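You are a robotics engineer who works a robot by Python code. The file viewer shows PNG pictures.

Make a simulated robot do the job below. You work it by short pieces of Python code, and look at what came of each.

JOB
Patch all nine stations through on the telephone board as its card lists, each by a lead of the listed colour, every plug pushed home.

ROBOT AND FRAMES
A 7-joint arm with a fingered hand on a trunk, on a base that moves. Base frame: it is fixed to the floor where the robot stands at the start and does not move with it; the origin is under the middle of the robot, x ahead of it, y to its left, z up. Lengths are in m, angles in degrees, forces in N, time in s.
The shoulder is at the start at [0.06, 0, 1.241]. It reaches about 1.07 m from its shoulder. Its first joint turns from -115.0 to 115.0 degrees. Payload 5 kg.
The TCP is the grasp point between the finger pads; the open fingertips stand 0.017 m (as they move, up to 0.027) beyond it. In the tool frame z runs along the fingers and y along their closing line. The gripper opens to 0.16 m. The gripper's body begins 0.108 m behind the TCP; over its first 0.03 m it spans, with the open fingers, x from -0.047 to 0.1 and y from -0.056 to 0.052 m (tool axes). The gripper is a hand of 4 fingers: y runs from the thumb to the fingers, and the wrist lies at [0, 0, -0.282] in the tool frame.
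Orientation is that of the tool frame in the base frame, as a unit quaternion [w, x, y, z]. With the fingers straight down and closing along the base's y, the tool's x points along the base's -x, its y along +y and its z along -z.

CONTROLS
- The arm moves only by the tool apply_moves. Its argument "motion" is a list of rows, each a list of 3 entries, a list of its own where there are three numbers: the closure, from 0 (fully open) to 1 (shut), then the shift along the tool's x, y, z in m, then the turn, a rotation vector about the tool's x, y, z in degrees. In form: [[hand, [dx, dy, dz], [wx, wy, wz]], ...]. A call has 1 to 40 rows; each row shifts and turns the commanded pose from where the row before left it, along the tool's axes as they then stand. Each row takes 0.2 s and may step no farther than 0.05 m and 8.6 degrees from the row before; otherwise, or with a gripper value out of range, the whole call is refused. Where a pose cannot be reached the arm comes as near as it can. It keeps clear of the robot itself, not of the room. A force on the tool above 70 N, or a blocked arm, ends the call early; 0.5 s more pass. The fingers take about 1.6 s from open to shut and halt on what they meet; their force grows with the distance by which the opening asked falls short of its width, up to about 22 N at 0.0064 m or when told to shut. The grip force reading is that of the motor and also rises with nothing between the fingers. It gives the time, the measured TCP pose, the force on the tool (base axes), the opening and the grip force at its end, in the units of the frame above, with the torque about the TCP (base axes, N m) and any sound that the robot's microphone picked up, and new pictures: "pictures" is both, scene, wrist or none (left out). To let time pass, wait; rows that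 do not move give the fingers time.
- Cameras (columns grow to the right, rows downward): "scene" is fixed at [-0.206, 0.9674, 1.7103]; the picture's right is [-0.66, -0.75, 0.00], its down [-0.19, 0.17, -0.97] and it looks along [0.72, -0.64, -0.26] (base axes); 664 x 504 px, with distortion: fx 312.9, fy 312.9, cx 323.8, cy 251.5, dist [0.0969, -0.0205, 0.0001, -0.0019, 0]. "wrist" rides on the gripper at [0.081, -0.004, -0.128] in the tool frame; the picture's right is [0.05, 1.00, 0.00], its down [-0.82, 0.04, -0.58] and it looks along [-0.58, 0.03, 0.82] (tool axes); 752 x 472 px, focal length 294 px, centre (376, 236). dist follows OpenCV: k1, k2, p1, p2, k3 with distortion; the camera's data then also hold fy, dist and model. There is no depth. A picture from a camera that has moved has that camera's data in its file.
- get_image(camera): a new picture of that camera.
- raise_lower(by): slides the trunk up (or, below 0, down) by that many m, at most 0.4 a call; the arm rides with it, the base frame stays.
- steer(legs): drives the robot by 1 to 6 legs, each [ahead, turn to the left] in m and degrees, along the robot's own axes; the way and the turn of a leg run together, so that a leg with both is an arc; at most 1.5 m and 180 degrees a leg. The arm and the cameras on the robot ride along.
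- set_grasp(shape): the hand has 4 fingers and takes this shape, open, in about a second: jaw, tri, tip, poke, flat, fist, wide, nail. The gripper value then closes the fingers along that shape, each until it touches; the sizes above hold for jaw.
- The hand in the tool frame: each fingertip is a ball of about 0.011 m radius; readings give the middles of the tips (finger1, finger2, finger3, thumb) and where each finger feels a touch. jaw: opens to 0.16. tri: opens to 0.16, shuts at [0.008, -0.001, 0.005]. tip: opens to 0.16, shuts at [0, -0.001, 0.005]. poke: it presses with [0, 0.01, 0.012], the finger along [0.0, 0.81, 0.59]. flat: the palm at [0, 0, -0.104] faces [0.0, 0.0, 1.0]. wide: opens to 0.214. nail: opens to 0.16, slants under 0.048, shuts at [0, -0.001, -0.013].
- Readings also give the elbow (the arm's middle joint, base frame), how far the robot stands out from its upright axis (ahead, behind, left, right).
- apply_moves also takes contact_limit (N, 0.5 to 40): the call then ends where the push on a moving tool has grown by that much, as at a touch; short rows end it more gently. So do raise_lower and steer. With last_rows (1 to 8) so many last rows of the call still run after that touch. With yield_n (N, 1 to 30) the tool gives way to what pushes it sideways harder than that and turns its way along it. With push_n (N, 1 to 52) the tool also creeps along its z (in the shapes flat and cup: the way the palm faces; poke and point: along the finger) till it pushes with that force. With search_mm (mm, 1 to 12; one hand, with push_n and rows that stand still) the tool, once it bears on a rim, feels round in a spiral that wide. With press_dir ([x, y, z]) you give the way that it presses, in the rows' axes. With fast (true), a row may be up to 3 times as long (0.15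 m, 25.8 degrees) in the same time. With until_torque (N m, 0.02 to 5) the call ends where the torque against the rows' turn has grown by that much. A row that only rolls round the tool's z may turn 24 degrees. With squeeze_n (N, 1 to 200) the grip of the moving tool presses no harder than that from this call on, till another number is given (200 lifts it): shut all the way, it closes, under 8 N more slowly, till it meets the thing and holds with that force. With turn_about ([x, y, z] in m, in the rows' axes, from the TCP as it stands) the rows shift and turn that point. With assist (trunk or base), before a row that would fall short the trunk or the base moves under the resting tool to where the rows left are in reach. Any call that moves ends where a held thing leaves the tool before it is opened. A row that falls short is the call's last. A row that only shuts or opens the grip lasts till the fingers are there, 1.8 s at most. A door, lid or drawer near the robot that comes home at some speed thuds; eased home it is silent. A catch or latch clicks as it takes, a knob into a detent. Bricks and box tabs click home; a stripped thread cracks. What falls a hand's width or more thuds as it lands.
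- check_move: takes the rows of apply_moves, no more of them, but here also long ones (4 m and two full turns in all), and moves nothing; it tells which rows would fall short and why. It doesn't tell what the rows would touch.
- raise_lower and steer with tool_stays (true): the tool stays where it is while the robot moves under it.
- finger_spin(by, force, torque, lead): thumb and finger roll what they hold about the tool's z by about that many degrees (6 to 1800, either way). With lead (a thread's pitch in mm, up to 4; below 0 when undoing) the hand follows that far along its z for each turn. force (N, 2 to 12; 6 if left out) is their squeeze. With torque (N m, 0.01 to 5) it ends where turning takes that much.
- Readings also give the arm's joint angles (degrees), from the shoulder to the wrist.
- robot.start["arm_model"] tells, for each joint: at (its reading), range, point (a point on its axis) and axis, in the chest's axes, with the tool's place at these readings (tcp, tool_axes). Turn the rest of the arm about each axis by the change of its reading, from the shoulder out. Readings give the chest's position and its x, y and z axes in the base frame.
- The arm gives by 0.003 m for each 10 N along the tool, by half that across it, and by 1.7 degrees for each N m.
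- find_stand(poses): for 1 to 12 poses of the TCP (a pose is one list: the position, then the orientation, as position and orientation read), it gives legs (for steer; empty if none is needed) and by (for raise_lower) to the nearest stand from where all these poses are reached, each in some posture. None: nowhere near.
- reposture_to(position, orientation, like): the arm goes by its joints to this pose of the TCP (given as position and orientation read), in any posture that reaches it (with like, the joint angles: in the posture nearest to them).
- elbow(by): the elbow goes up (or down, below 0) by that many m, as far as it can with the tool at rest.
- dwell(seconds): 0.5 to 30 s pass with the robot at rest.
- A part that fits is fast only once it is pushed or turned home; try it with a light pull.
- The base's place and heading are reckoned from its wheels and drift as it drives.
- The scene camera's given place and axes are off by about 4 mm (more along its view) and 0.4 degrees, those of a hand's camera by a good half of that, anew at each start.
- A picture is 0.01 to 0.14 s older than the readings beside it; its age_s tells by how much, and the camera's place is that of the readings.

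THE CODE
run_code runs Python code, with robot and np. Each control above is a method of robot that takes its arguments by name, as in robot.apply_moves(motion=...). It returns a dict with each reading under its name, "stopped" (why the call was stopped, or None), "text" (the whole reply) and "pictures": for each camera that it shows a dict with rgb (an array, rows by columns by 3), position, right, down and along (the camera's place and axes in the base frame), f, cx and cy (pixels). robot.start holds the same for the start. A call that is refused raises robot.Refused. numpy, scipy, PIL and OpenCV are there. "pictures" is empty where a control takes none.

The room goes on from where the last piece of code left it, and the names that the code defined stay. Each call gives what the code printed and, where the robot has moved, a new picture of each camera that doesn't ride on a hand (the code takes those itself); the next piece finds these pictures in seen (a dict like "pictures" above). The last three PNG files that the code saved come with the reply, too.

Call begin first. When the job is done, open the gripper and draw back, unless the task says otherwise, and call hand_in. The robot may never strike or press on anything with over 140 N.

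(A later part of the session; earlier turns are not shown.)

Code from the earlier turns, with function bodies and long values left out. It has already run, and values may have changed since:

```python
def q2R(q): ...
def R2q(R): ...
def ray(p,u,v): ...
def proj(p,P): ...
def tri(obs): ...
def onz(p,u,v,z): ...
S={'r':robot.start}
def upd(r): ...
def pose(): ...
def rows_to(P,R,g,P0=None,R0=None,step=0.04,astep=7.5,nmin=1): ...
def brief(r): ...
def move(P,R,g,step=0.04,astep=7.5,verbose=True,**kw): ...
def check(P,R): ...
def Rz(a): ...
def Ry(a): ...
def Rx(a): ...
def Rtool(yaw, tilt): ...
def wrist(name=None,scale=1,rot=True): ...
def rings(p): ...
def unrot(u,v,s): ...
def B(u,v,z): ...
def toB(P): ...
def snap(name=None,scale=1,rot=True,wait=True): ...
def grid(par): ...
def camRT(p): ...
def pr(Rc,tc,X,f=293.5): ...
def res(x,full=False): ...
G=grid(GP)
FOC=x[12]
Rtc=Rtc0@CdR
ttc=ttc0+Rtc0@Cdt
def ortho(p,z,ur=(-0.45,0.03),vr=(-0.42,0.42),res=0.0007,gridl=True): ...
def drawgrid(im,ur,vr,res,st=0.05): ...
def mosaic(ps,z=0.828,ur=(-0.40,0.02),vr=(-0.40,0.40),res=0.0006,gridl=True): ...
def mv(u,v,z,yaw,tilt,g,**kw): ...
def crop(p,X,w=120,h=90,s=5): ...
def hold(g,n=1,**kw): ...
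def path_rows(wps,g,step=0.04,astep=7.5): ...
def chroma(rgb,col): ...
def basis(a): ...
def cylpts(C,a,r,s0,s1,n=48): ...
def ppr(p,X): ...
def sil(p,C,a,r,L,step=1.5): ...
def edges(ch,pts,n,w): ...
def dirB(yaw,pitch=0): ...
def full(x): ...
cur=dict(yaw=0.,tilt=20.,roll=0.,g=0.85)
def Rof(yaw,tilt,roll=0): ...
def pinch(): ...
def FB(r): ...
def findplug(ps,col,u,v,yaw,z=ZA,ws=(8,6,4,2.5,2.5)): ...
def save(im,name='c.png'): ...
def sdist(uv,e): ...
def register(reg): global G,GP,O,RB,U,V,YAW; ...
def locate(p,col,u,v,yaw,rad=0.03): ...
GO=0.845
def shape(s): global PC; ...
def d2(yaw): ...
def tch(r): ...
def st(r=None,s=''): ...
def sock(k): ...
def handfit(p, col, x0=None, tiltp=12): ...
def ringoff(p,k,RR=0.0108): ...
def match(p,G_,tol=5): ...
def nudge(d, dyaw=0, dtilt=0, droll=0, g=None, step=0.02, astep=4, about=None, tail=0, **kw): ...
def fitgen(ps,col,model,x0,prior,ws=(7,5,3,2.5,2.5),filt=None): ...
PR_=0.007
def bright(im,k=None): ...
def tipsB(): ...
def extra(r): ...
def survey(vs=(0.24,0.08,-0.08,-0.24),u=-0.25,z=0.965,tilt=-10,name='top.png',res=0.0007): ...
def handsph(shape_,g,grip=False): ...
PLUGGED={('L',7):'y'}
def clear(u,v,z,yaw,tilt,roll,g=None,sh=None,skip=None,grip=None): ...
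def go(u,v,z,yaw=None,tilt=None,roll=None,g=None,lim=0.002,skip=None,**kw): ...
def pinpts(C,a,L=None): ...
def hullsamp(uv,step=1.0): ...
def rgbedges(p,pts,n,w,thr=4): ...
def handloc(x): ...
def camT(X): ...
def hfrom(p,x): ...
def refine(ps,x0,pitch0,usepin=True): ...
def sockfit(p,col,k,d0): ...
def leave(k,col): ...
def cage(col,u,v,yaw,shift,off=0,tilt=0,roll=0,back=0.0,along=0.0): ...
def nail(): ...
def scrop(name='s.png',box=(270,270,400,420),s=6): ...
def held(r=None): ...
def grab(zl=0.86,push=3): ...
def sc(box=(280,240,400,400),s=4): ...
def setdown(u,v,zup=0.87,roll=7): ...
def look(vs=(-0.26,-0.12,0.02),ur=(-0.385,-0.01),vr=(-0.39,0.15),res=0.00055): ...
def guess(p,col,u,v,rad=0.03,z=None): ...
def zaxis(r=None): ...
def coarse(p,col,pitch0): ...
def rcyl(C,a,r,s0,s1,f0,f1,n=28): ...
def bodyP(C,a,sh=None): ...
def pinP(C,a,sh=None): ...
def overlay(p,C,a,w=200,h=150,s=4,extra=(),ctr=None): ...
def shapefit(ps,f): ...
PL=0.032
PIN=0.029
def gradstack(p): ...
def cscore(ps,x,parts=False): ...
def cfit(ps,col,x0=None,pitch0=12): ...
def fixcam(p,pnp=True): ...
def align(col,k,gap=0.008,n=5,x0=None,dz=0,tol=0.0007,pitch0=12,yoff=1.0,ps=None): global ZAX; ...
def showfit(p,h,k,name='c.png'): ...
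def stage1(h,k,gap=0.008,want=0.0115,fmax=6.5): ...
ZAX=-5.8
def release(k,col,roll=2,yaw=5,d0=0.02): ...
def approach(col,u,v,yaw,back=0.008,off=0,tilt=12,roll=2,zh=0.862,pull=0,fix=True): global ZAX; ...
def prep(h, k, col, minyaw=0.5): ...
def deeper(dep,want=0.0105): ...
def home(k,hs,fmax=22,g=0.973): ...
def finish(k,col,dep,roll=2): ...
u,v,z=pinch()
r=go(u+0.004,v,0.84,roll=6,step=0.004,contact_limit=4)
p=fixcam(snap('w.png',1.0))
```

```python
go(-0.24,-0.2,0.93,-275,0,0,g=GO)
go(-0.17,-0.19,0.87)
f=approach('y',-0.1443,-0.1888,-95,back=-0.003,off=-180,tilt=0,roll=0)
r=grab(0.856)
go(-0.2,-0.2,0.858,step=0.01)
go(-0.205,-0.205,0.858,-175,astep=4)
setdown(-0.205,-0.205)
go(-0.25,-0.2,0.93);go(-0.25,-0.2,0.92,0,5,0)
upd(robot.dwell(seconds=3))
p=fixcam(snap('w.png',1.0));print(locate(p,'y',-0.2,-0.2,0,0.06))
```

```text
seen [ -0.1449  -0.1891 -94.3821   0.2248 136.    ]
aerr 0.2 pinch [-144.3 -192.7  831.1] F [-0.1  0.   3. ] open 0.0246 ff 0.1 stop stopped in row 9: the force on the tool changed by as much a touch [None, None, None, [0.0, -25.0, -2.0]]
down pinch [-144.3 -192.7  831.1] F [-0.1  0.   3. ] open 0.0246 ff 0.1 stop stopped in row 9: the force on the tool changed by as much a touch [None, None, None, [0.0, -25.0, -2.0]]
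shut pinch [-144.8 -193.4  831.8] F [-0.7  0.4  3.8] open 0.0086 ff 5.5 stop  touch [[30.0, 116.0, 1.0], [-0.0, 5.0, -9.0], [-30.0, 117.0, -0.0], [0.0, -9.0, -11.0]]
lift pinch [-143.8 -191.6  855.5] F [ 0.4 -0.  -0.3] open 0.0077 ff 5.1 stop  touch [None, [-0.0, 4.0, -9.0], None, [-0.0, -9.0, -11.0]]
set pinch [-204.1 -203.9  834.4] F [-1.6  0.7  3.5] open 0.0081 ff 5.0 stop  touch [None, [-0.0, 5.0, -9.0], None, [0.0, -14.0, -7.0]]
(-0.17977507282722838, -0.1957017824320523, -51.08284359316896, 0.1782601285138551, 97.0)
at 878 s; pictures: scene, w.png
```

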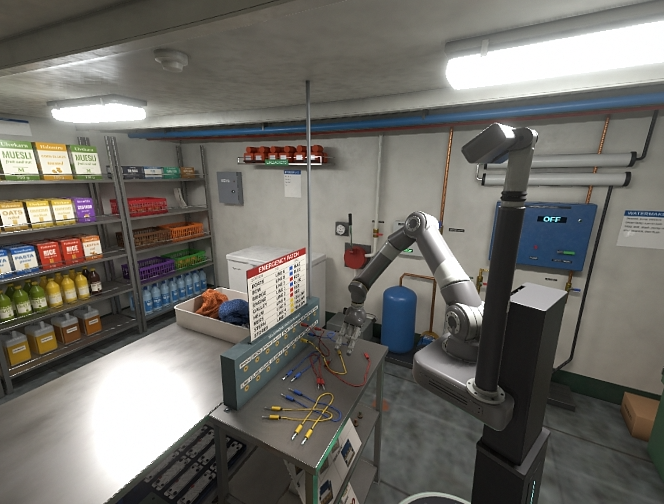

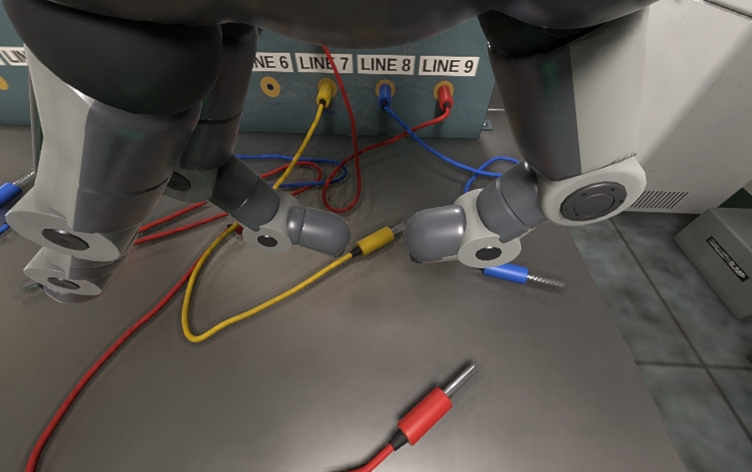

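```python
print(clear(-0.185,-0.19,0.832,-51,12,2,GO))
go(-0.21,-0.17,0.88,-51,12,2)
f=approach('y',-0.1798,-0.1957,-51,back=0.009)
save(S['pp']['rgb'][::-1,::-1],'w.png')
r=grab(0.86,push=4)
r=hold(1.0,2,squeeze_n=10)
k=('T',9);s_=sock(k);ps=[]
r=go(-0.22,-0.21,0.90,-10,step=0.015,astep=4,contact_limit=3);st(r);ps.append(fixcam(snap(wait=False)))
r=go(-0.16,-0.255,0.97,1,12,12,step=0.015,contact_limit=3);st(r);ps.append(fixcam(snap()))
go(-0.08,s_[1],s_[2]+0.005,step=0.015);st()
p,h=align('y',k,ps=ps);showfit(p,h,k);st()
```

```text
{'board': np.float64(0.0585), 'bp': 3, 'table': np.float64(-0.0009), 'tp': 4, 'plug': np.float64(0.0299), 'pk': ('L', 7), 'pp': np.float64(3.0)}
seen [ -0.1721  -0.1966 -51.8537   0.1505  85.    ]
aerr 0.8 pinch [-178.  -191.3  833.9] F [-1.3  0.   3.7] open 0.0248 ff 0.1 stop stopped in row 7: the force on the tool changed by as much a touch [None, None, None, [8.0, -16.0, -2.0]]
down pinch [-178.  -191.3  833.9] F [-1.3  0.   3.7] open 0.0248 ff 0.1 stop stopped in row 7: the force on the tool changed by as much a touch [None, None, None, [8.0, -16.0, -2.0]]
between tips [ 1.9  1.4 -6.  -3.5 13. ] [0.41 0.33 0.39 0.19 0.13]
aerr 0.3 pinch [-180.7 -186.4  832. ] F [-0.7 -0.6  2.6] open 0.0248 ff 0.1 stop stopped in row 3: the force on the tool changed by as much a touch [None, None, None, [8.0, -17.0, -2.0]]
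down again pinch [-180.7 -186.4  832. ] F [-0.7 -0.6  2.6] open 0.0248 ff 0.1 stop stopped in row 3: the force on the tool changed by as much a touch [None, None, None, [8.0, -17.0, -2.0]]
between tips [11.9 -3.2 -6.   2.9 14.5] [0.14 0.3  0.11 0.21 0.34]
shut pinch [-180.4 -186.   832.7] F [0.6 2.  3.6] open 0.0068 ff 5.1 stop  touch [None, [1.0, 4.0, -8.0], None, [-0.0, -9.0, -10.0]]
lift pinch [-181.2 -183.8  859.5] F [0.4 0.6 0. ] open 0.0066 ff 5.3 stop  touch [None, [1.0, 4.0, -9.0], None, [0.0, -10.0, -10.0]]
 pinch [-219.5 -212.5  898.6] F [-0.4 -0.  -0.4] open 0.0049 ff 10.4 stop  touch [None, [1.0, 5.0, -9.0], None, [-0.0, -7.0, -9.0]]
 pinch [-161.8 -256.   971. ] F [ 0.1 -0.1  0.3] open 0.0049 ff 10.6 stop  touch [None, [1.0, 4.0, -10.0], None, [0.0, -8.0, -9.0]]
 pinch [ -79.9 -260.   970.3] F [-0.3  0.1 -0.1] open 0.0049 ff 9.8 stop  touch [None, [1.0, 5.0, -9.0], None, [-0.0, -8.0, -9.0]]
fit [ 7.4 -2.6 -6.4 -2.7 12.9] [0.47 0.47 0.53 0.6  0.59] rings 7 err [17.8 -2.1  1.6] yaw -2.3 pitch -1.7
fit [ 7.2 -2.6 -6.3 -2.7 12.3] [0.44 0.49 0.5  0.57 0.54] rings 6 err [ 0.6  1.2 -0.9] yaw -0.4 pitch 0.4
fit [ 7.1 -2.6 -6.4 -2.7 12.3] [0.41 0.5  0.47 0.51 0.45] rings 6 err [ 0.4 -0.2  0.1] yaw -0.4 pitch 0.5
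 pinch [ -61.4 -264.   971.2] F [-0.1  0.6 -0.4] open 0.0049 ff 10.3 stop  touch [None, [1.0, 4.0, -10.0], None, [0.0, -8.0, -9.0]]
at 908 s; pictures: scene, w.png, c.png
```

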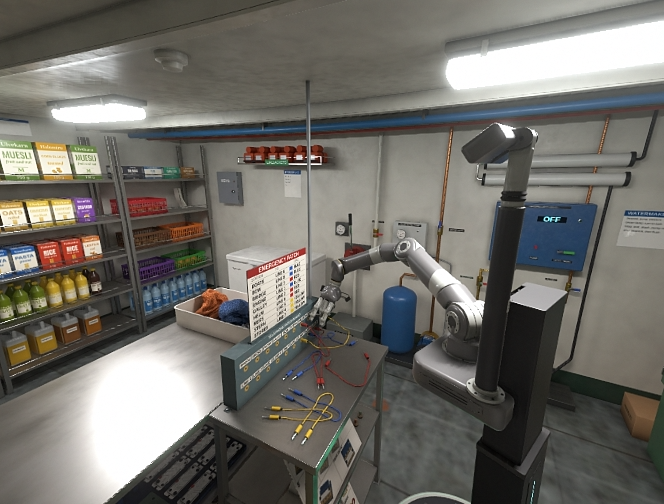

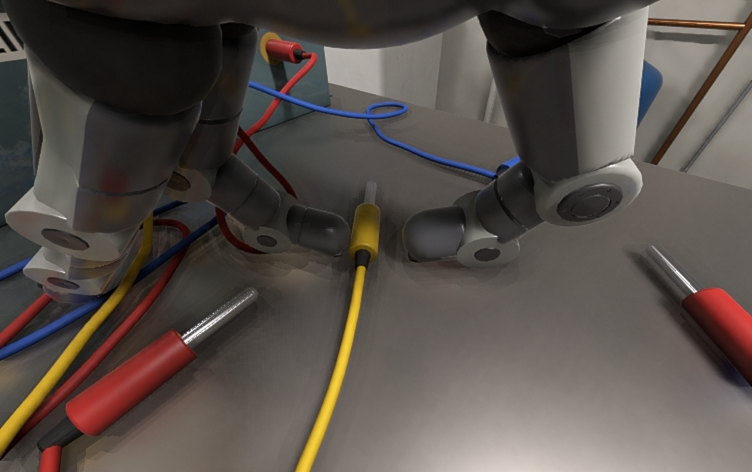

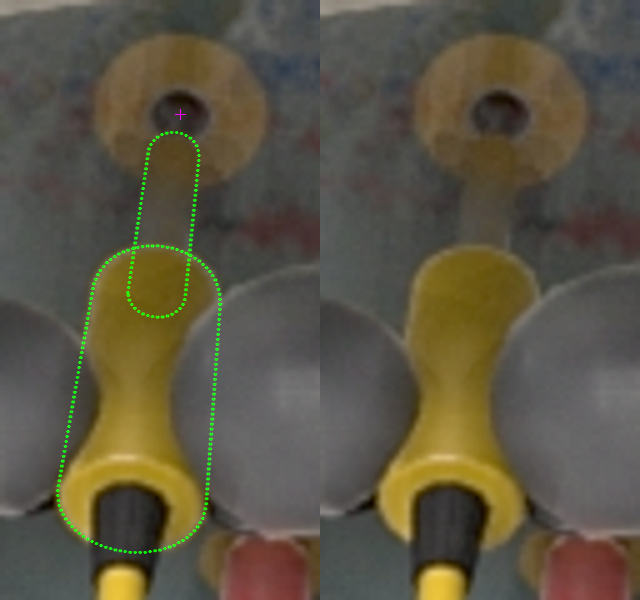

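```python
def coarse(p,col,pitch0):
    ch=np.clip(chroma(p['rgb'],col),0,0.25);best=None
    if col=='y': ch=ch*(p['rgb'][...,2].astype(float)<0.5*p['rgb'][...,0])
    yy,xx=np.mgrid[170:300,335:415];Q=np.c_[xx.ravel(),yy.ravel()].astype(float);val=ch[170:300,335:415].ravel()
    vis=np.ones(len(Q),bool)
    for t,rr in ((p['tips'][1],0.0115),(p['tips'][3],0.0135)):
        t=np.array(t);vis&=np.linalg.norm(Q-camT(t)[0],axis=1)>rr*FOC/((t-ttc)@Rtc[:,2])
    Q,val=Q[vis],val[vis]
    ys=(-3.5,-2.5,-1.5) if p['tips'][1][1]<0.017 else np.arange(-8,6.1,1.5)
    for s in np.arange(-4,17,1.5):
        for y in ys:
            x=np.array([s,y,ZAX,-1,pitch0]);c,a=handloc(x);d=sdist(camT(cylpts(c,a,PR_,-PL/2,PL/2,16)),Q)
            sc_=((val-0.1)*(d<0)).sum()
            if best is None or sc_>best[0]: best=(sc_,x)
    return best[1]
h=prep(h,k,'y')
dep,r=stage1(h,k)
ok=False
if dep>0.006:
    dep=deeper(dep,0.0095)
    ok=finish(k,'y',dep,roll=12)
if ok:
    go(-0.22,-0.22,0.99,0,0,0)
    sv=look(vs=(-0.24,-0.08,0.08,0.24),vr=(-0.39,0.39),res=0.0007)
```

```text
0.9:-0.0,0.0,-0.1 | 2.4:0.2,-0.1,0.2 | 4.3:-0.1,-0.2,-0.2 | 5.4:-0.2,0.2,0.1 | 8.4:2.8,-0.4,0.3 | 8.6:4.1,-0.4,0.5 | 9.9:6.0,0.0,1.1 | 12.8:3.7,-0.2,0.5
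stage1 depth 12.8 f3 -13.2 pinch [ -40.2 -265.3  971.1] F [-3.7 -0.2  0.5] open 0.0049 ff 9.9 stop  touch [None, [0.0, 3.0, -8.0], None, [-0.0, -7.0, -9.0]]
standing [15.9  0.7] 0.47 84 e [ 1.4  0.2 -2.7] rings 6
 pinch [ -58.8 -265.8  966.1] F [-0.1  0.1 -0.1] open 0.0196 ff 0.0 stop  touch []
CHECK: not sure it stands
at 924 s; pictures: scene, c.png
```

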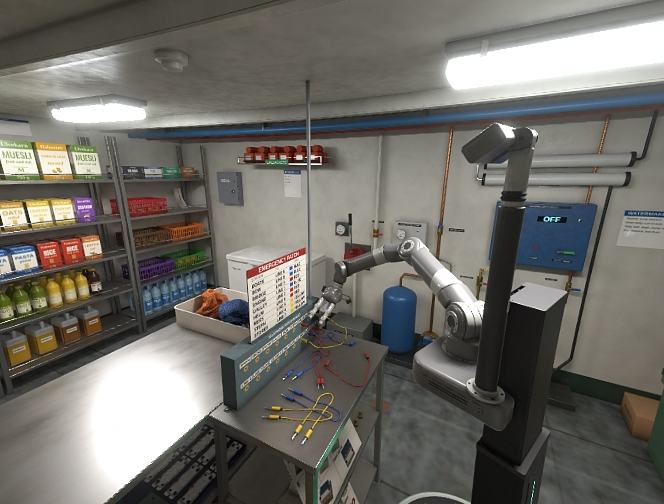

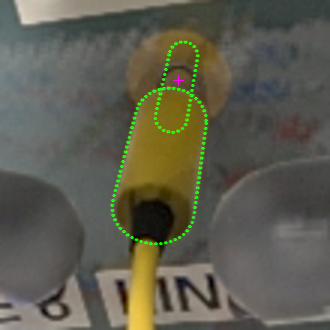

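```python
def finish(k,col,dep,roll=2,rel=True):
    if rel: p,hs=release(k,col,roll=roll,d0=PIN-dep)
    else: p=fixcam(snap());hs=sockfit(p,col,k,PIN-dep)
    im=bright(overlay(p,hs['C'],hs['a'],110,110,3,extra=[G[k]]))
    if not(hs['n']>45 and hs['md']<0.6 and 10<hs['x'][0]<24): save(im);print('CHECK: not sure it stands');return False
    heard,r=home(k,hs)
    if not heard: print('CHECK: no snap');save(im);return False
    p,hs=leave(k,col);save(np.hstack([im,bright(overlay(p,hs['C'],hs['a'],110,110,3,extra=[G[k]]))]));return True
ok=finish(k,'y',dep,rel=False)
if ok:
    go(-0.22,-0.22,0.99,0,0,0)
    sv=look(vs=(-0.24,-0.08,0.08,0.24),vr=(-0.39,0.39),res=0.00065)
```

```text
-54.9:4,0,1 | -54.4:5,-0,1 | -52.7:5,1,0 | -51.6:8,1,0 | -49.0:9,1,0 | -48.1:12,1,0 | -46.2:11,1,1 | -44.4:11,1,1 | -42.4:12,2,2 | -40.8:10,1,1 | -38.9:10,2,1 snap | -37.6:13,2,1 | -37.3:15,1,0 | -31.0:5,0,1
f3 -10.1 pinch [ -31.  -265.3  965.1] F [-5.4  0.5  0.7] open 0.0064 ff 6.6 stop  touch [None, [-0.0, 7.0, -11.0], [-39.0, 112.0, -3.0], [-1.0, -7.0, -12.0]]
('T', 9) seat gap mm [-0.4 -0.9] 0.22 25
at 950 s; pictures: scene, c.png, top.png
```

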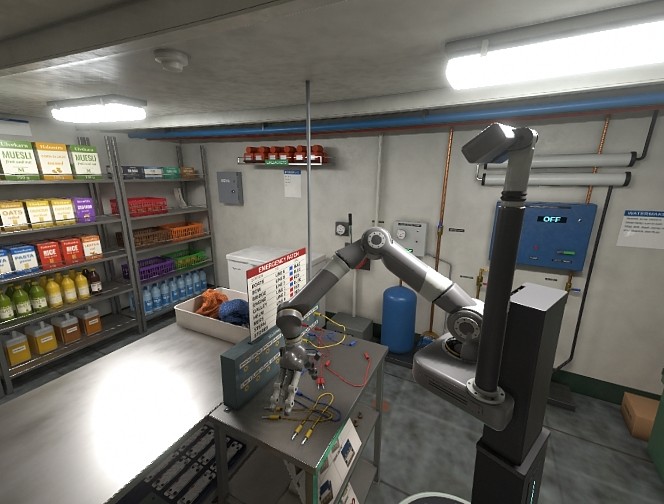

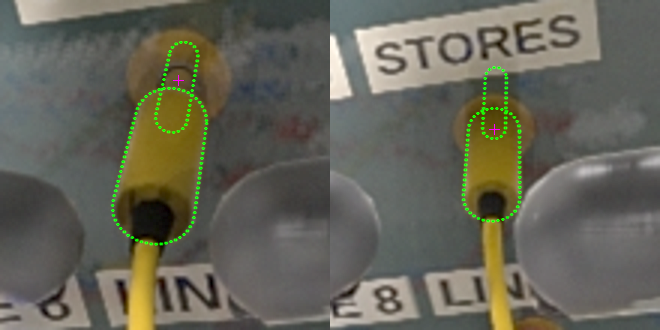

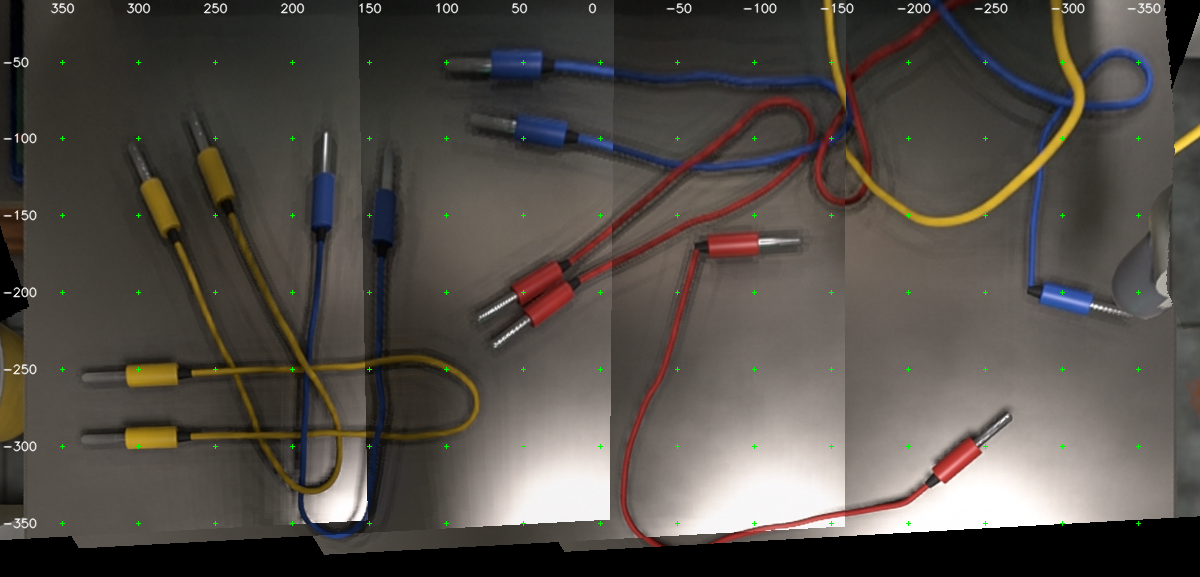

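```python
f=locate(sv[2],'b',-0.095,0.038,80,0.02);print(f,locate(sv[2],'b',-0.052,0.054,88,0.02))
go(-0.2,0.06,0.93,0,0,0,g=GO,step=0.045)
go(-0.19,0.05,0.91,f[2]-360,0,0)
f=cage('b',*f[:3],0.032,off=-360)
go(-0.17,0.045,0.9);nail()
go(f[0],f[1]-0.01,0.885,f[2]-360,12,2)
p=fixcam(snap('w.png',1.0));f=locate(p,'b',*f[:3],0.025);print(f)
```

```text
(-0.09730902536101603, 0.039137221265863026, 80.06549257278408, 0.11670504873477183, 89.0) (-0.05440953720381607, 0.05460932366651036, 89.59888283185023, 0.10683523328970751, 84.0)
cage pinch [-97.7  39.6 837.1] F [-0.2 -0.2 -0.5] open 0.0215 ff 0.1 stop  touch []
moved pinch [-131.6   46.2  836.8] F [0.8 0.1 0.6] open 0.0215 ff 0.1 stop  touch []
(-0.12195752366705905, 0.04203625585392581, 93.55388787070108, 0.18238366219264787, 115.0)
at 979 s; pictures: scene, w.png
```

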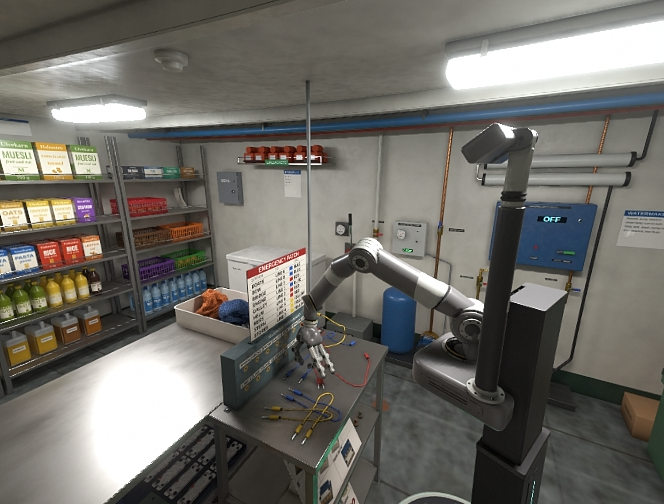

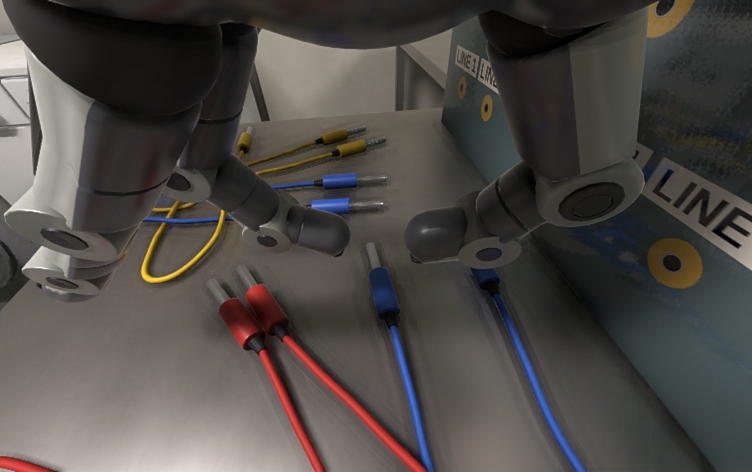

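```python
f=approach('b',*f[:3],back=0.009,off=-360)
r=grab(0.86,push=4)
r=hold(1.0,2,squeeze_n=9)
ims=[];bx=(255,300,385,430)
for (u,v,z,t) in [(-0.15,0.13,0.90,15),(-0.18,0.21,0.97,25),(-0.2,0.25,1.04,30)]:
    r=go(u,v,z,tilt=t,step=0.015,astep=3,contact_limit=3);st(r);ims.append(sc(bx,3))
    if r['stopped'] or not held(): break
save(np.hstack(ims),'s.png')
```

```text
seen [-0.1239  0.0514 94.438   0.2595 95.    ]
aerr 0.5 pinch [-121.    42.3  833.7] F [ 0.4 -0.   1.2] open 0.0251 ff 0.0 stop stopped in row 8: the force on the tool changed by as much a touch [None, None, None, [8.0, -17.0, -2.0]]
down pinch [-121.    42.3  833.7] F [ 0.4 -0.   1.2] open 0.0251 ff 0.0 stop stopped in row 8: the force on the tool changed by as much a touch [None, None, None, [8.0, -17.0, -2.0]]
between tips [ 0.6 -1.9 -6.3 -1.1 13. ] [0.43 0.49 0.3  0.56 0.62]
aerr 0.1 pinch [-122.4   33.4  833.3] F [0.5 0.1 0.7] open 0.0251 ff 0.1 stop stopped in row 3: the force on the tool changed by as much a touch [None, None, None, [8.0, -16.0, -2.0]]
down again pinch [-122.4   33.4  833.3] F [0.5 0.1 0.7] open 0.0251 ff 0.1 stop stopped in row 3: the force on the tool changed by as much a touch [None, None, None, [8.0, -16.0, -2.0]]
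between tips [10.  -1.8 -6.3 -0.6 12.6] [0.49 0.54 0.35 0.59 0.6 ]
shut pinch [-122.4   32.8  832.1] F [-1.3 -0.1  4.7] open 0.0082 ff 5.0 stop  touch [[32.0, 119.0, -2.0], [2.0, 4.0, -10.0], None, [3.0, -8.0, -7.0]]
lift pinch [-123.    34.2  858.3] F [ 0.   0.4 -0.2] open 0.0074 ff 5.2 stop  touch [None, [-0.0, 4.0, -9.0], None, [1.0, -9.0, -10.0]]
 pinch [-148.5  129.9  900.3] F [-0.1 -0.5  0.3] open 0.0055 ff 9.3 stop  touch [None, [-1.0, 4.0, -9.0], None, [2.0, -9.0, -11.0]]
 pinch [-180.6  210.4  970.3] F [0.2 0.9 0.1] open 0.0055 ff 9.1 stop  touch [None, [-1.0, 4.0, -10.0], None, [1.0, -8.0, -11.0]]
 pinch [-200.8  252.5 1039.2] F [-0.4 -0.4 -1.4] open 0.0056 ff 8.8 stop  touch [None, [0.0, 4.0, -9.0], None, [1.0, -9.0, -10.0]]
at 1007 s; pictures: scene, s.png
```

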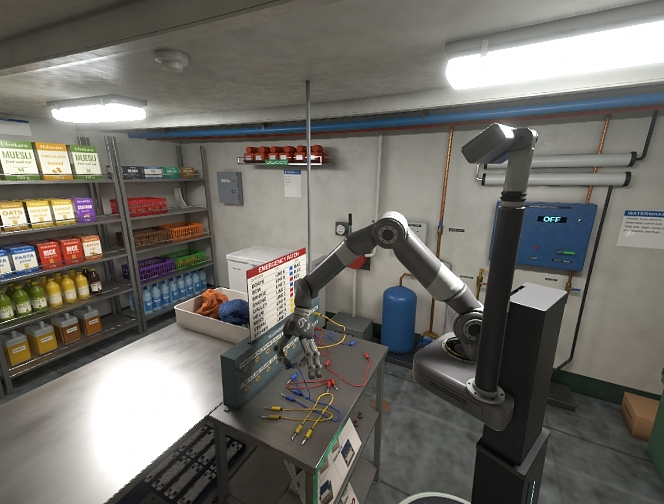

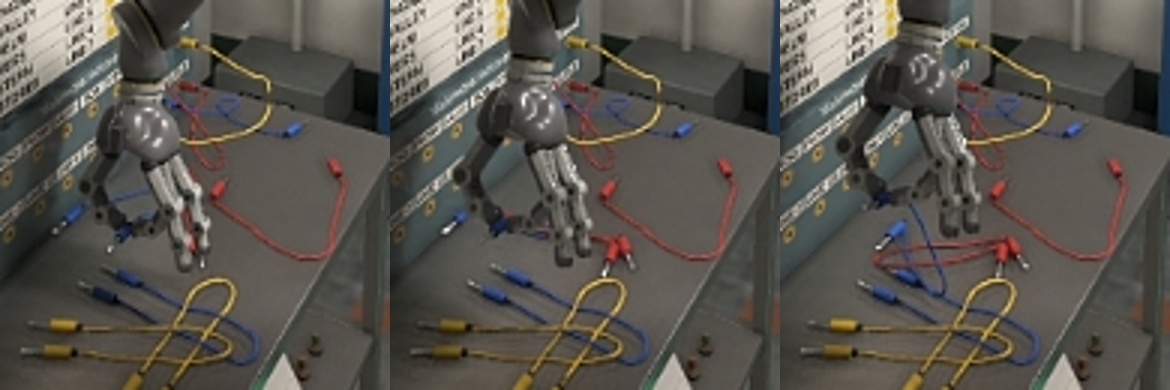

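```python
ims=[];bx=(265,300,365,420)
for (u,v,z,t) in [(-0.17,0.21,1.11,25),(-0.15,0.17,1.17,25),(-0.14,0.15,1.22,25)]:
    r=go(u,v,z,tilt=t,step=0.012,astep=3,contact_limit=3);st(r);ims.append(sc(bx,4))
    if r['stopped'] or not held(): break
save(np.hstack(ims),'s.png');print(S['r']['joint angles'])
```

```text
pinch [-170.4  208.6 1111.4] F [ 0.3 -0.  -0.2] open 0.0057 ff 3.9 stop  touch [None, [0.0, 4.0, -10.0], None, [1.0, -8.0, -10.0]]
 pinch [-149.   168.9 1169. ] F [-0.7 -0.3  0. ] open 0.0056 ff 3.7 stop  touch [None, [0.0, 3.0, -10.0], None, [1.0, -9.0, -10.0]]
 pinch [-138.4  150.  1220.2] F [ 0.5 -0.8 -0.7] open 0.0056 ff 4.3 stop  touch [None, [1.0, 4.0, -10.0], None, [2.0, -9.0, -11.0]]
[-33.7, 31.5, -17.5, 77.8, 5.5, 95.0, 136.8]
at 1017 s; pictures: scene, s.png
```

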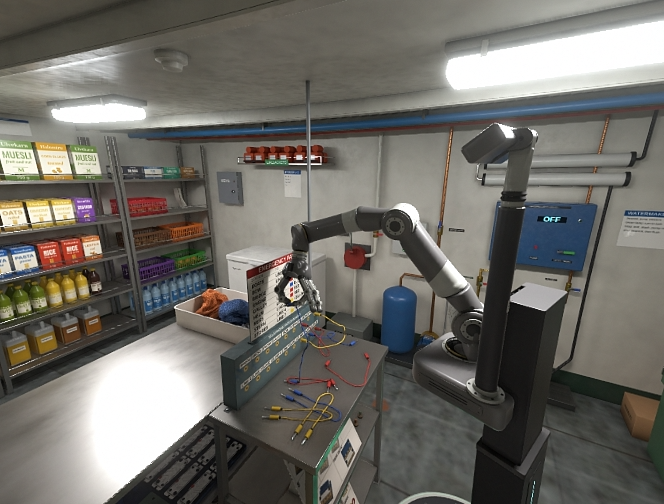

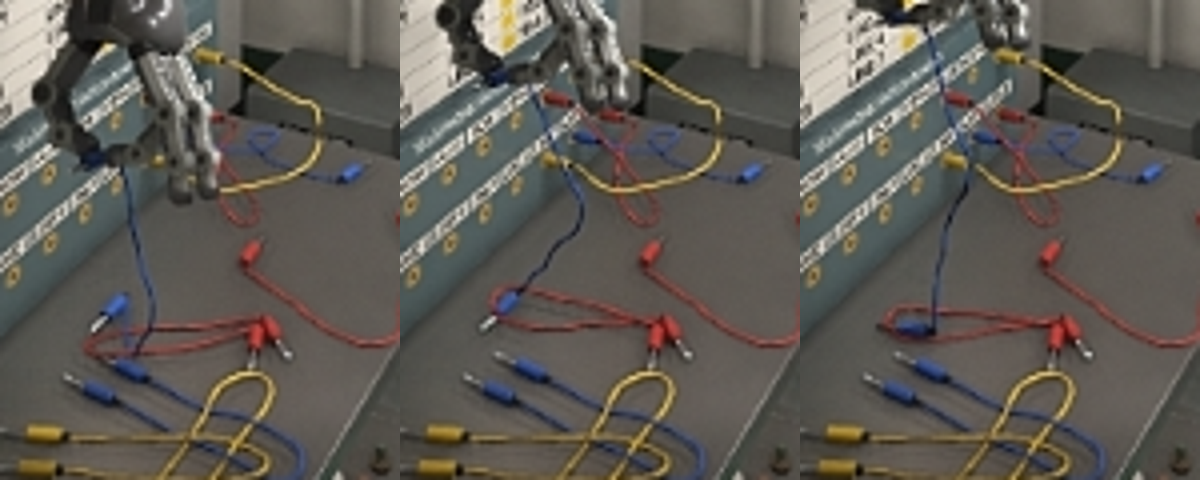

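```python
ims=[];bx=(265,280,365,420)
for (u,v,z,t) in [(-0.14,0.13,1.26,20),(-0.15,0.11,1.31,15)]:
    r=go(u,v,z,tilt=t,step=0.01,astep=3,contact_limit=3);st(r);ims.append(sc(bx,4))
    if r['stopped'] or not held(): break
save(np.hstack(ims),'s.png');print(S['r']['joint angles'])
```

```text
pinch [-143.2  130.6 1260.2] F [ 0.5 -0.6 -0.7] open 0.0041 ff 3.4 stop  touch [None, [-4.0, 4.0, -2.0], None, [-4.0, -10.0, -2.0]]
 pinch [-150.9  109.6 1310.9] F [-0.  -0.1  0.1] open 0.0041 ff 3.8 stop  touch [None, [-5.0, 4.0, -2.0], None, [-4.0, -9.0, -1.0]]
[-35.3, 27.4, -20.2, 68.8, -11.3, 109.0, 136.1]
at 1023 s; pictures: scene, s.png
```

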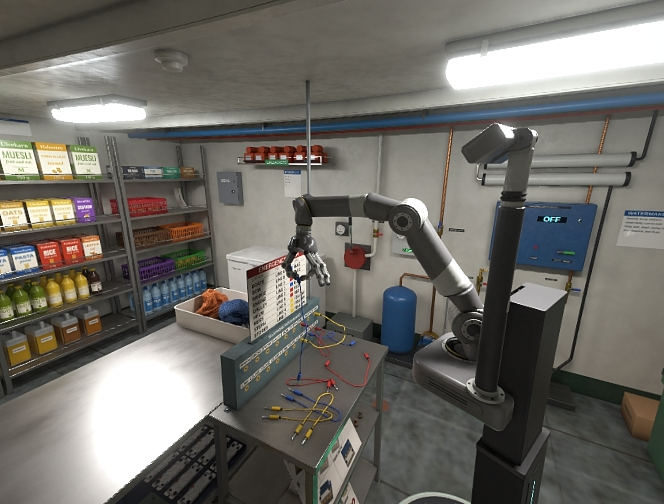

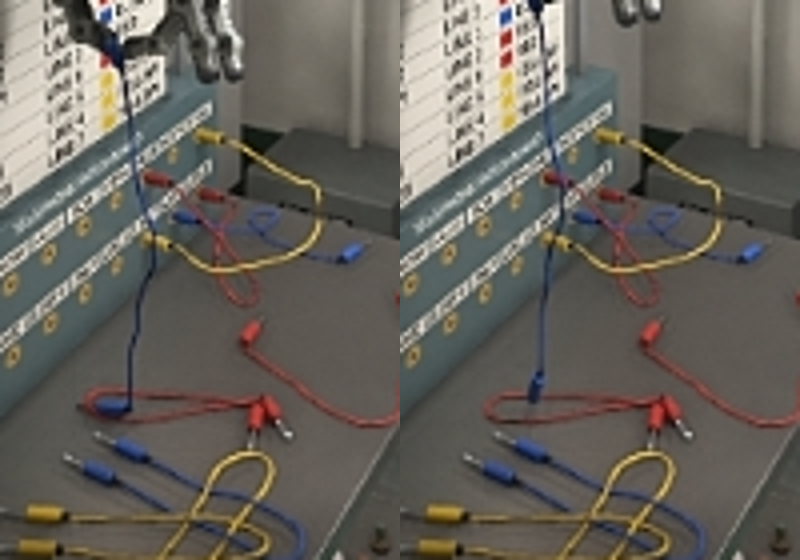

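```python
p=wrist('w.png',1.0)
```

```text
at 1024 s; pictures: w.png
```

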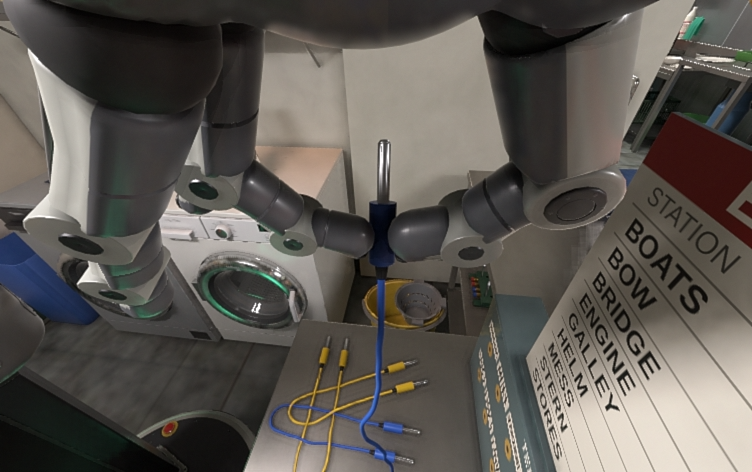

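```python
def chk():
    if not held(): raise RuntimeError('lost')
go(-0.155,0.105,1.335,step=0.006);chk()
go(-0.27,-0.15,1.335,-130,8,0,step=0.008,astep=4);chk();st()
go(-0.27,-0.17,1.33,0,5,0,step=0.008,astep=5);chk();st()
upd(robot.dwell(seconds=2));bx=(280,260,400,420);ims=[sc(bx,3)]
for (u,v,z) in [(-0.265,-0.18,1.30),(-0.27,-0.13,1.24),(-0.29,-0.02,1.12)]:
    r=go(u,v,z,step=0.008);chk()
ims.append(sc(bx,3))
for (u,v,z) in [(-0.29,0.0,1.05),(-0.22,-0.02,0.97),(-0.13,-0.025,0.88)]:
    r=go(u,v,z,step=0.008);chk()
st();ims.append(sc(bx,3));save(np.hstack(ims),'s.png');p=wrist('w.png',1.0)
```

```text
pinch [-268.4 -149.1 1334.7] F [-0.2 -0.5 -0.5] open 0.0033 ff 3.8 stop  touch [None, [-5.0, 4.0, -2.0], None, [-6.0, -8.0, -3.0]]
 pinch [-270.1 -169.1 1331. ] F [ 0.2 -0.5 -0.6] open 0.0033 ff 3.9 stop  touch [None, [-5.0, 3.0, -2.0], None, [-6.0, -9.0, -2.0]]
 pinch [-130.2  -23.4  880.4] F [-0.3 -0.6 -0.4] open 0.0045 ff 4.4 stop  touch [None, [-4.0, 3.0, -2.0], None, [-5.0, -10.0, -1.0]]
at 1060 s; pictures: scene, s.png, w.png
```

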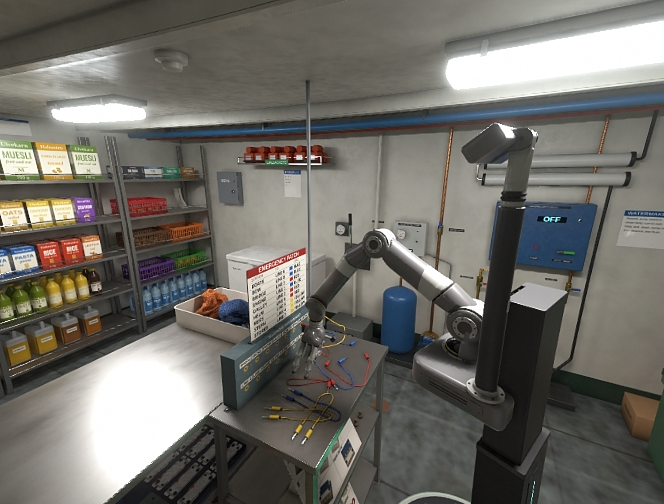

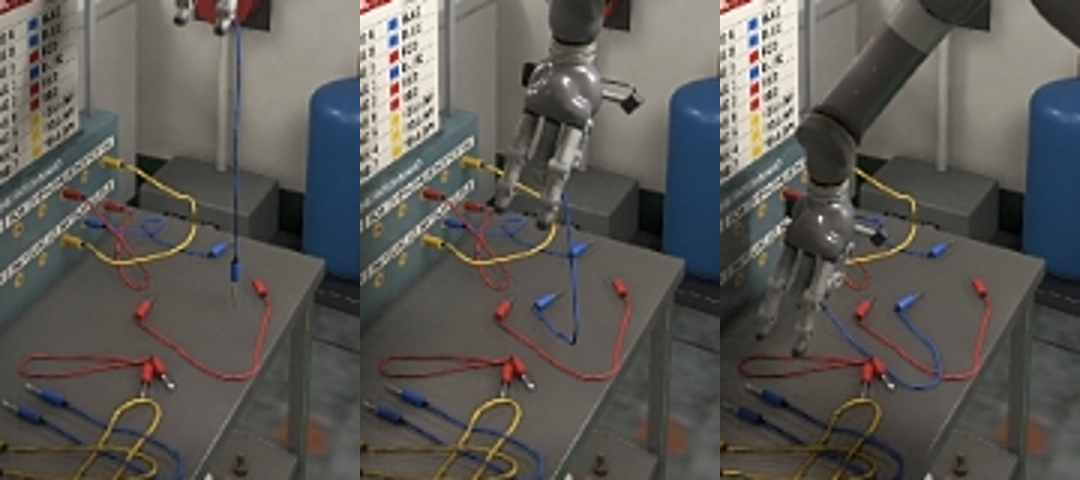

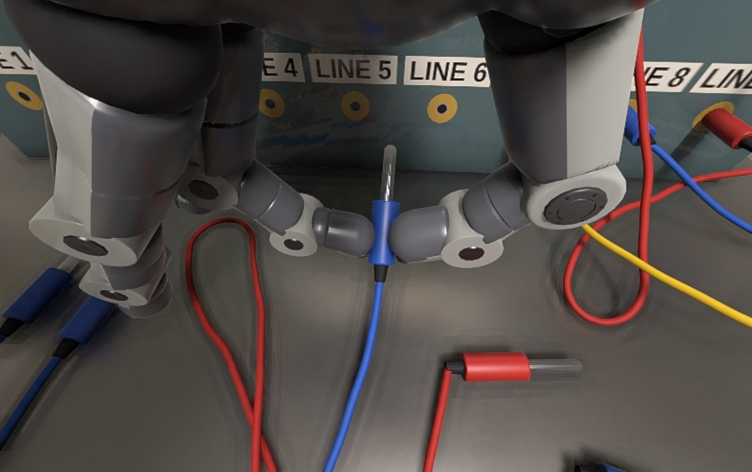

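```python
setdown(-0.115,-0.025,zup=0.865)
upd(robot.dwell(seconds=2))
go(-0.14,-0.025,0.88,0,12,2)
p=fixcam(snap('w.png',1.0));f=locate(p,'b',-0.108,-0.025,0,0.04);print(f)
```

```text
aerr 0.4 pinch [-117.1  -24.6  838.2] F [-0.4  0.7  1.6] open 0.0044 ff 6.9 stop stopped in row 5: the force on the tool changed by as much a touch [None, [-3.0, 4.0, -2.0], None, [-3.0, -9.0, -4.0]]
set pinch [-117.1  -24.6  838.2] F [-0.4  0.7  1.6] open 0.0044 ff 6.9 stop stopped in row 5: the force on the tool changed by as much a touch [None, [-3.0, 4.0, -2.0], None, [-3.0, -9.0, -4.0]]
(-0.10559686408785114, -0.025381480304098012, -0.6309338494876543, 0.15828241078132715, 116.0)
at 1069 s; pictures: scene, w.png
```

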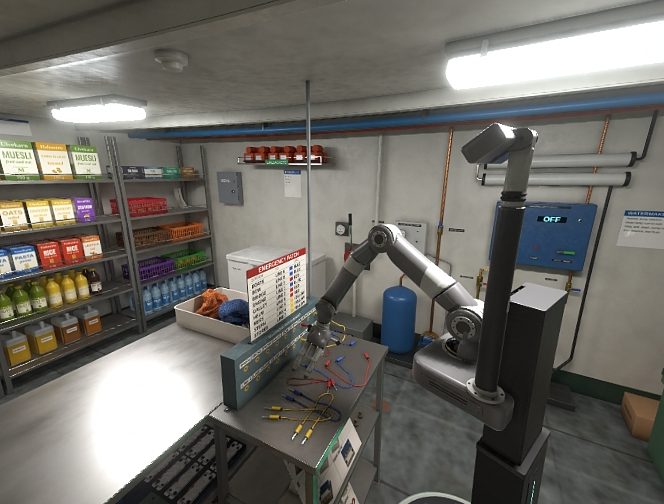

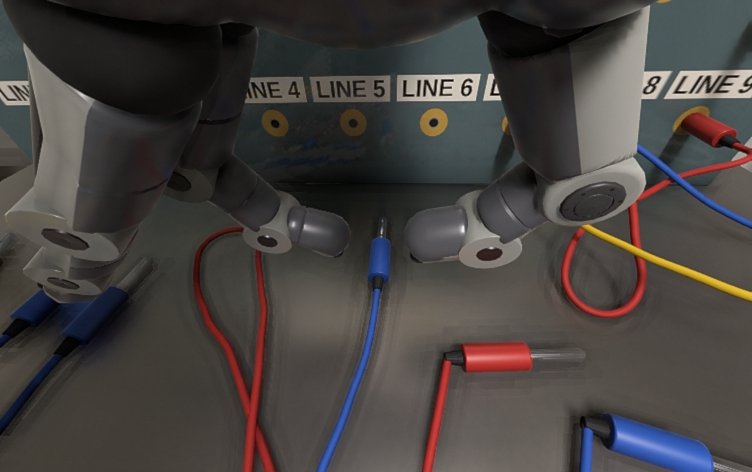

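```python
k=('L',6);s_=sock(k)
for roll in (2,-3,-8):
    print(roll,clear(-0.041,s_[1],s_[2]+0.005,2,12,roll,0.88,grip=True),clear(-0.035,s_[1],s_[2],5,18,roll,0.97),clear(-0.035,s_[1],s_[2],5,24,roll,0.97))
f=approach('b',*f[:3],back=0.009)
r=grab(0.86,push=4)
r=hold(1.0,2,squeeze_n=10);ps=[fixcam(snap(wait=False))]
r=go(-0.11,s_[1]+0.005,s_[2]+0.005,1,12,-2,step=0.015,contact_limit=3);st(r);ps.append(fixcam(snap('w.png',1.0)))
go(-0.08,s_[1],s_[2]+0.005,step=0.015);st()
p,h=align('b',k,ps=ps);showfit(p,h,k);st()
```

```text
2 {'board': np.float64(0.0003), 'bp': 3, 'table': np.float64(0.0337), 'tp': 1, 'plug': np.float64(0.0017), 'pk': ('T', 7), 'pp': np.float64(4.0)} {'board': np.float64(0.0071), 'bp': 3, 'table': np.float64(0.0462), 'tp': 1, 'plug': np.float64(0.0036), 'pk': ('T', 7), 'pp': np.float64(4.0)} {'board': np.float64(0.0084), 'bp': 3, 'table': np.float64(0.0432), 'tp': 1, 'plug': np.float64(0.0041), 'pk': ('L', 7), 'pp': np.float64(4.0)}
-3 {'board': np.float64(0.0003), 'bp': 3, 'table': np.float64(0.0253), 'tp': 1, 'plug': np.float64(0.0046), 'pk': ('T', 7), 'pp': np.float64(4.0)} {'board': np.float64(0.0072), 'bp': 3, 'table': np.float64(0.0352), 'tp': 1, 'plug': np.float64(0.0071), 'pk': ('T', 7), 'pp': np.float64(4.0)} {'board': np.float64(0.0085), 'bp': 3, 'table': np.float64(0.0322), 'tp': 1, 'plug': np.float64(0.0078), 'pk': ('L', 7), 'pp': np.float64(4.0)}
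-8 {'board': np.float64(0.0002), 'bp': 3, 'table': np.float64(0.0171), 'tp': 1, 'plug': np.float64(0.0059), 'pk': ('T', 7), 'pp': np.float64(4.0)} {'board': np.float64(0.0072), 'bp': 3, 'table': np.float64(0.0244), 'tp': 1, 'plug': np.float64(0.0099), 'pk': ('T', 7), 'pp': np.float64(4.0)} {'board': np.float64(0.0085), 'bp': 3, 'table': np.float64(0.0214), 'tp': 1, 'plug': np.float64(0.0105), 'pk': ('L', 7), 'pp': np.float64(4.0)}
seen [ -0.1052  -0.0254  -1.1828   0.1841 138.    ]
aerr 0.2 pinch [-112.5  -26.   832.5] F [-0.1  1.3  2.9] open 0.0249 ff 0.0 stop stopped in row 8: the force on the tool changed by as much a touch [None, None, None, [8.0, -17.0, -2.0]]
down pinch [-112.5  -26.   832.5] F [-0.1  1.3  2.9] open 0.0249 ff 0.0 stop stopped in row 8: the force on the tool changed by as much a touch [None, None, None, [8.0, -17.0, -2.0]]
between tips [ 7.7 -1.4 -7.4 -0.  13.2] [0.43 0.38 0.33 0.53 0.62]
shut pinch [-115.7  -23.5  833.3] F [-1.   0.9  4.7] open 0.0085 ff 5.1 stop  touch [[31.0, 118.0, -1.0], [0.0, 4.0, -10.0], None, [3.0, -11.0, -8.0]]
lift pinch [-114.7  -23.7  857.3] F [0.9 0.2 0.1] open 0.008 ff 4.7 stop  touch [None, [1.0, 4.0, -10.0], None, [0.0, -8.0, -10.0]]
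 pinch [-110.4  -61.8  884.6] F [-0.1  1.5 -0.4] open 0.0068 ff 10.0 stop  touch [None, [-0.0, 4.0, -10.0], None, [1.0, -10.0, -10.0]]
 pinch [-79.4 -67.1 885.5] F [-0.3  0.1 -1. ] open 0.0068 ff 10.0 stop  touch [None, [0.0, 4.0, -10.0], None, [1.0, -9.0, -10.0]]
fit [ 7.1 -3.  -8.9 -0.6 13.4] [0.48 0.43 0.49 0.59 0.65] rings 4 err [17.3  1.6 -1.3] yaw -0.5 pitch -1.3
fit [ 7.  -3.  -8.8 -0.5 13.5] [0.47 0.43 0.46 0.58 0.57] rings 2 err [ 1.4 -1.  -0.5] yaw -0.5 pitch -0.2
fit [ 7.  -3.1 -8.7 -0.5 13.4] [0.47 0.45 0.43 0.52 0.48] rings 3 err [-0.7  0.2 -0.2] yaw -0.6 pitch -0.1
 pinch [-60.7 -65.6 882.4] F [ 0.  -0.4 -0.6] open 0.0068 ff 9.8 stop  touch [None, [0.0, 4.0, -10.0], None, [2.0, -9.0, -10.0]]
at 1087 s; pictures: scene, w.png, c.png
```

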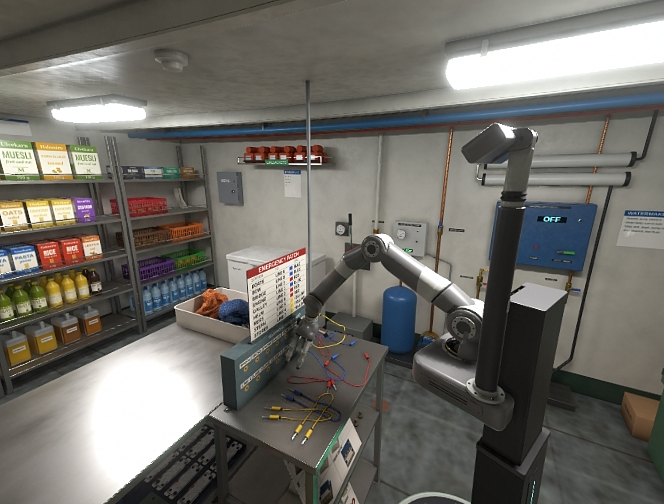

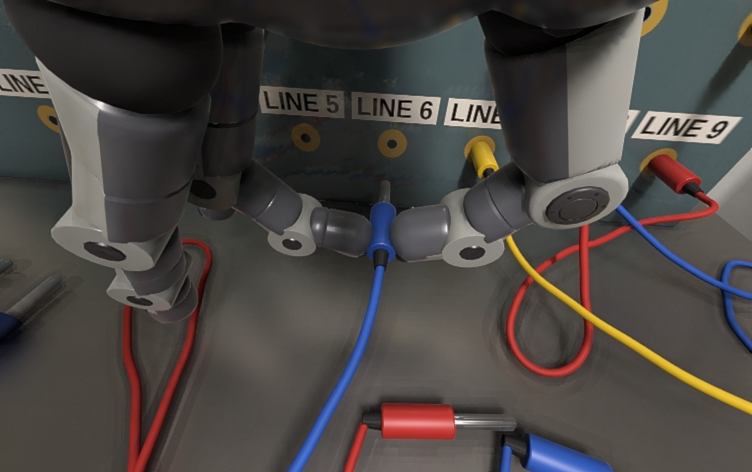

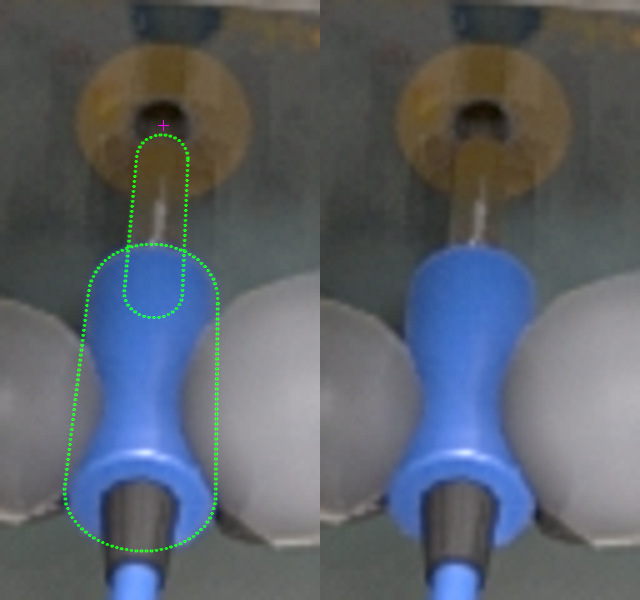

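```python
def home(k,hs,fmax=22,g=0.973):
    heard=[];e=hs['e']+[0.002,0,0.0005]
    if np.abs(e).max()>0.0008: nudge(e)
    r=hold(g,2);cur['g']=g;log=[];corr=np.zeros(3);after=0
    for i in range(28):
        r=nudge(np.array([0.002,0,0])+corr,tail=2,contact_limit=15);F=FB(r);q=pinch()
        corr=np.r_[0,np.where(np.abs(F[1:])>1.5,np.clip(F[1:]*0.0003,-0.0007,0.0007),0)]
        log.append('%.1f:%.0f%s'%(q[0]*1e3,-F[0],' '+str(r['heard']) if 'heard' in r else ''))
        after+=bool(heard)
        if 'heard' in r: heard.append(r['heard'])
        if r['stopped']: log.append(r['stopped'][:70]);break
        if -F[0]>fmax or (after>=1 and -F[0]>13.5) or after>=3: break
        if q[0]>-0.032: break
    print(' | '.join(log));st(r,'f3 %.1f'%tipsB()[2][0])
    return heard,r
def leave(k,col):
    s_=sock(k);PLUGGED[k]=col
    r=nudge([-0.012,0,0],step=0.004,tail=1)
    r=hold(0.88,1);cur['g']=0.88
    go(-0.06,s_[1],s_[2]+0.018,step=0.01,skip=k,lim=-0.002)
    go(-0.10,s_[1],s_[2]+0.04,0,15,step=0.02,skip=k,lim=-0.001)
    p=fixcam(snap(wait=False));hs=sockfit(p,col,k,0.0);print(k,'seat gap mm',hs['x'].round(1),round(hs['md'],2),hs['n'])
    return p,hs
def insert(h,k,col,roll=2):
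    h=prep(h,k,col);dep,r=stage1(h,k)
    if dep<0.006:
        p=fixcam(snap());showfit(p,hfrom(p,h['x']),k);print('CHECK: shallow');return False
    dep=deeper(dep,0.0095);S['dep']=dep
    return finish(k,col,dep,roll=roll)
ok=insert(h,k,'b',roll=-3)
if ok:
    go(-0.22,-0.07,0.97,0,0,0)
    sv=look(vs=(-0.2,-0.05,0.1),vr=(-0.39,0.25),res=0.00062)
```

```text
0.0:0.3,-0.0,-0.0 | 1.2:0.3,0.3,-0.3 | 3.8:0.3,0.2,-0.2 | 5.4:-0.1,0.1,-0.3 | 7.5:1.7,0.2,0.3 | 7.9:3.5,0.2,0.4 | 8.8:6.4,0.9,0.8 | 9.3:9.7,0.2,2.2
stage1 depth 9.3 f3 -13.8 pinch [-44.  -64.9 882.6] F [-9.7  0.2  2.2] open 0.0063 ff 9.9 stop  touch [None, [-1.0, 4.0, -10.0], None, [1.0, -9.0, -10.0]]
deeper 11.5 pinch [-41.9 -65.  882.8] F [-9.2  0.1  1.7] open 0.0062 ff 9.7 stop  touch [None, [1.0, 5.0, -10.0], None, [0.0, -9.0, -10.0]]
standing [19.9  0.4] 0.19 109 e [-2.2 -1.4 -1.6] rings 2
 pinch [-59.9 -66.7 880.3] F [-0.3  0.4 -0.4] open 0.0198 ff 0.0 stop  touch []
-60.1:3 | -58.0:5 | -55.7:5 | -54.3:6 | -53.0:7 | -51.6:7 | -49.9:8 | -49.5:9 | -48.0:12 | -43.8:9 | -43.3:10 | -41.4:10 | -38.4:9 snap | -36.9:10 | -36.6:13 | -35.7:17
f3 -17.3 pinch [-35.7 -68.6 880.2] F [-17.1   1.3   1.4] open 0.0049 ff 2.3 stop  touch [None, [-5.0, 8.0, -10.0], None, [-4.0, -6.0, -12.0]]
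('L', 6) seat gap mm [0.6 0.8] 0.15 90
at 1131 s; pictures: scene, c.png, top.png
```

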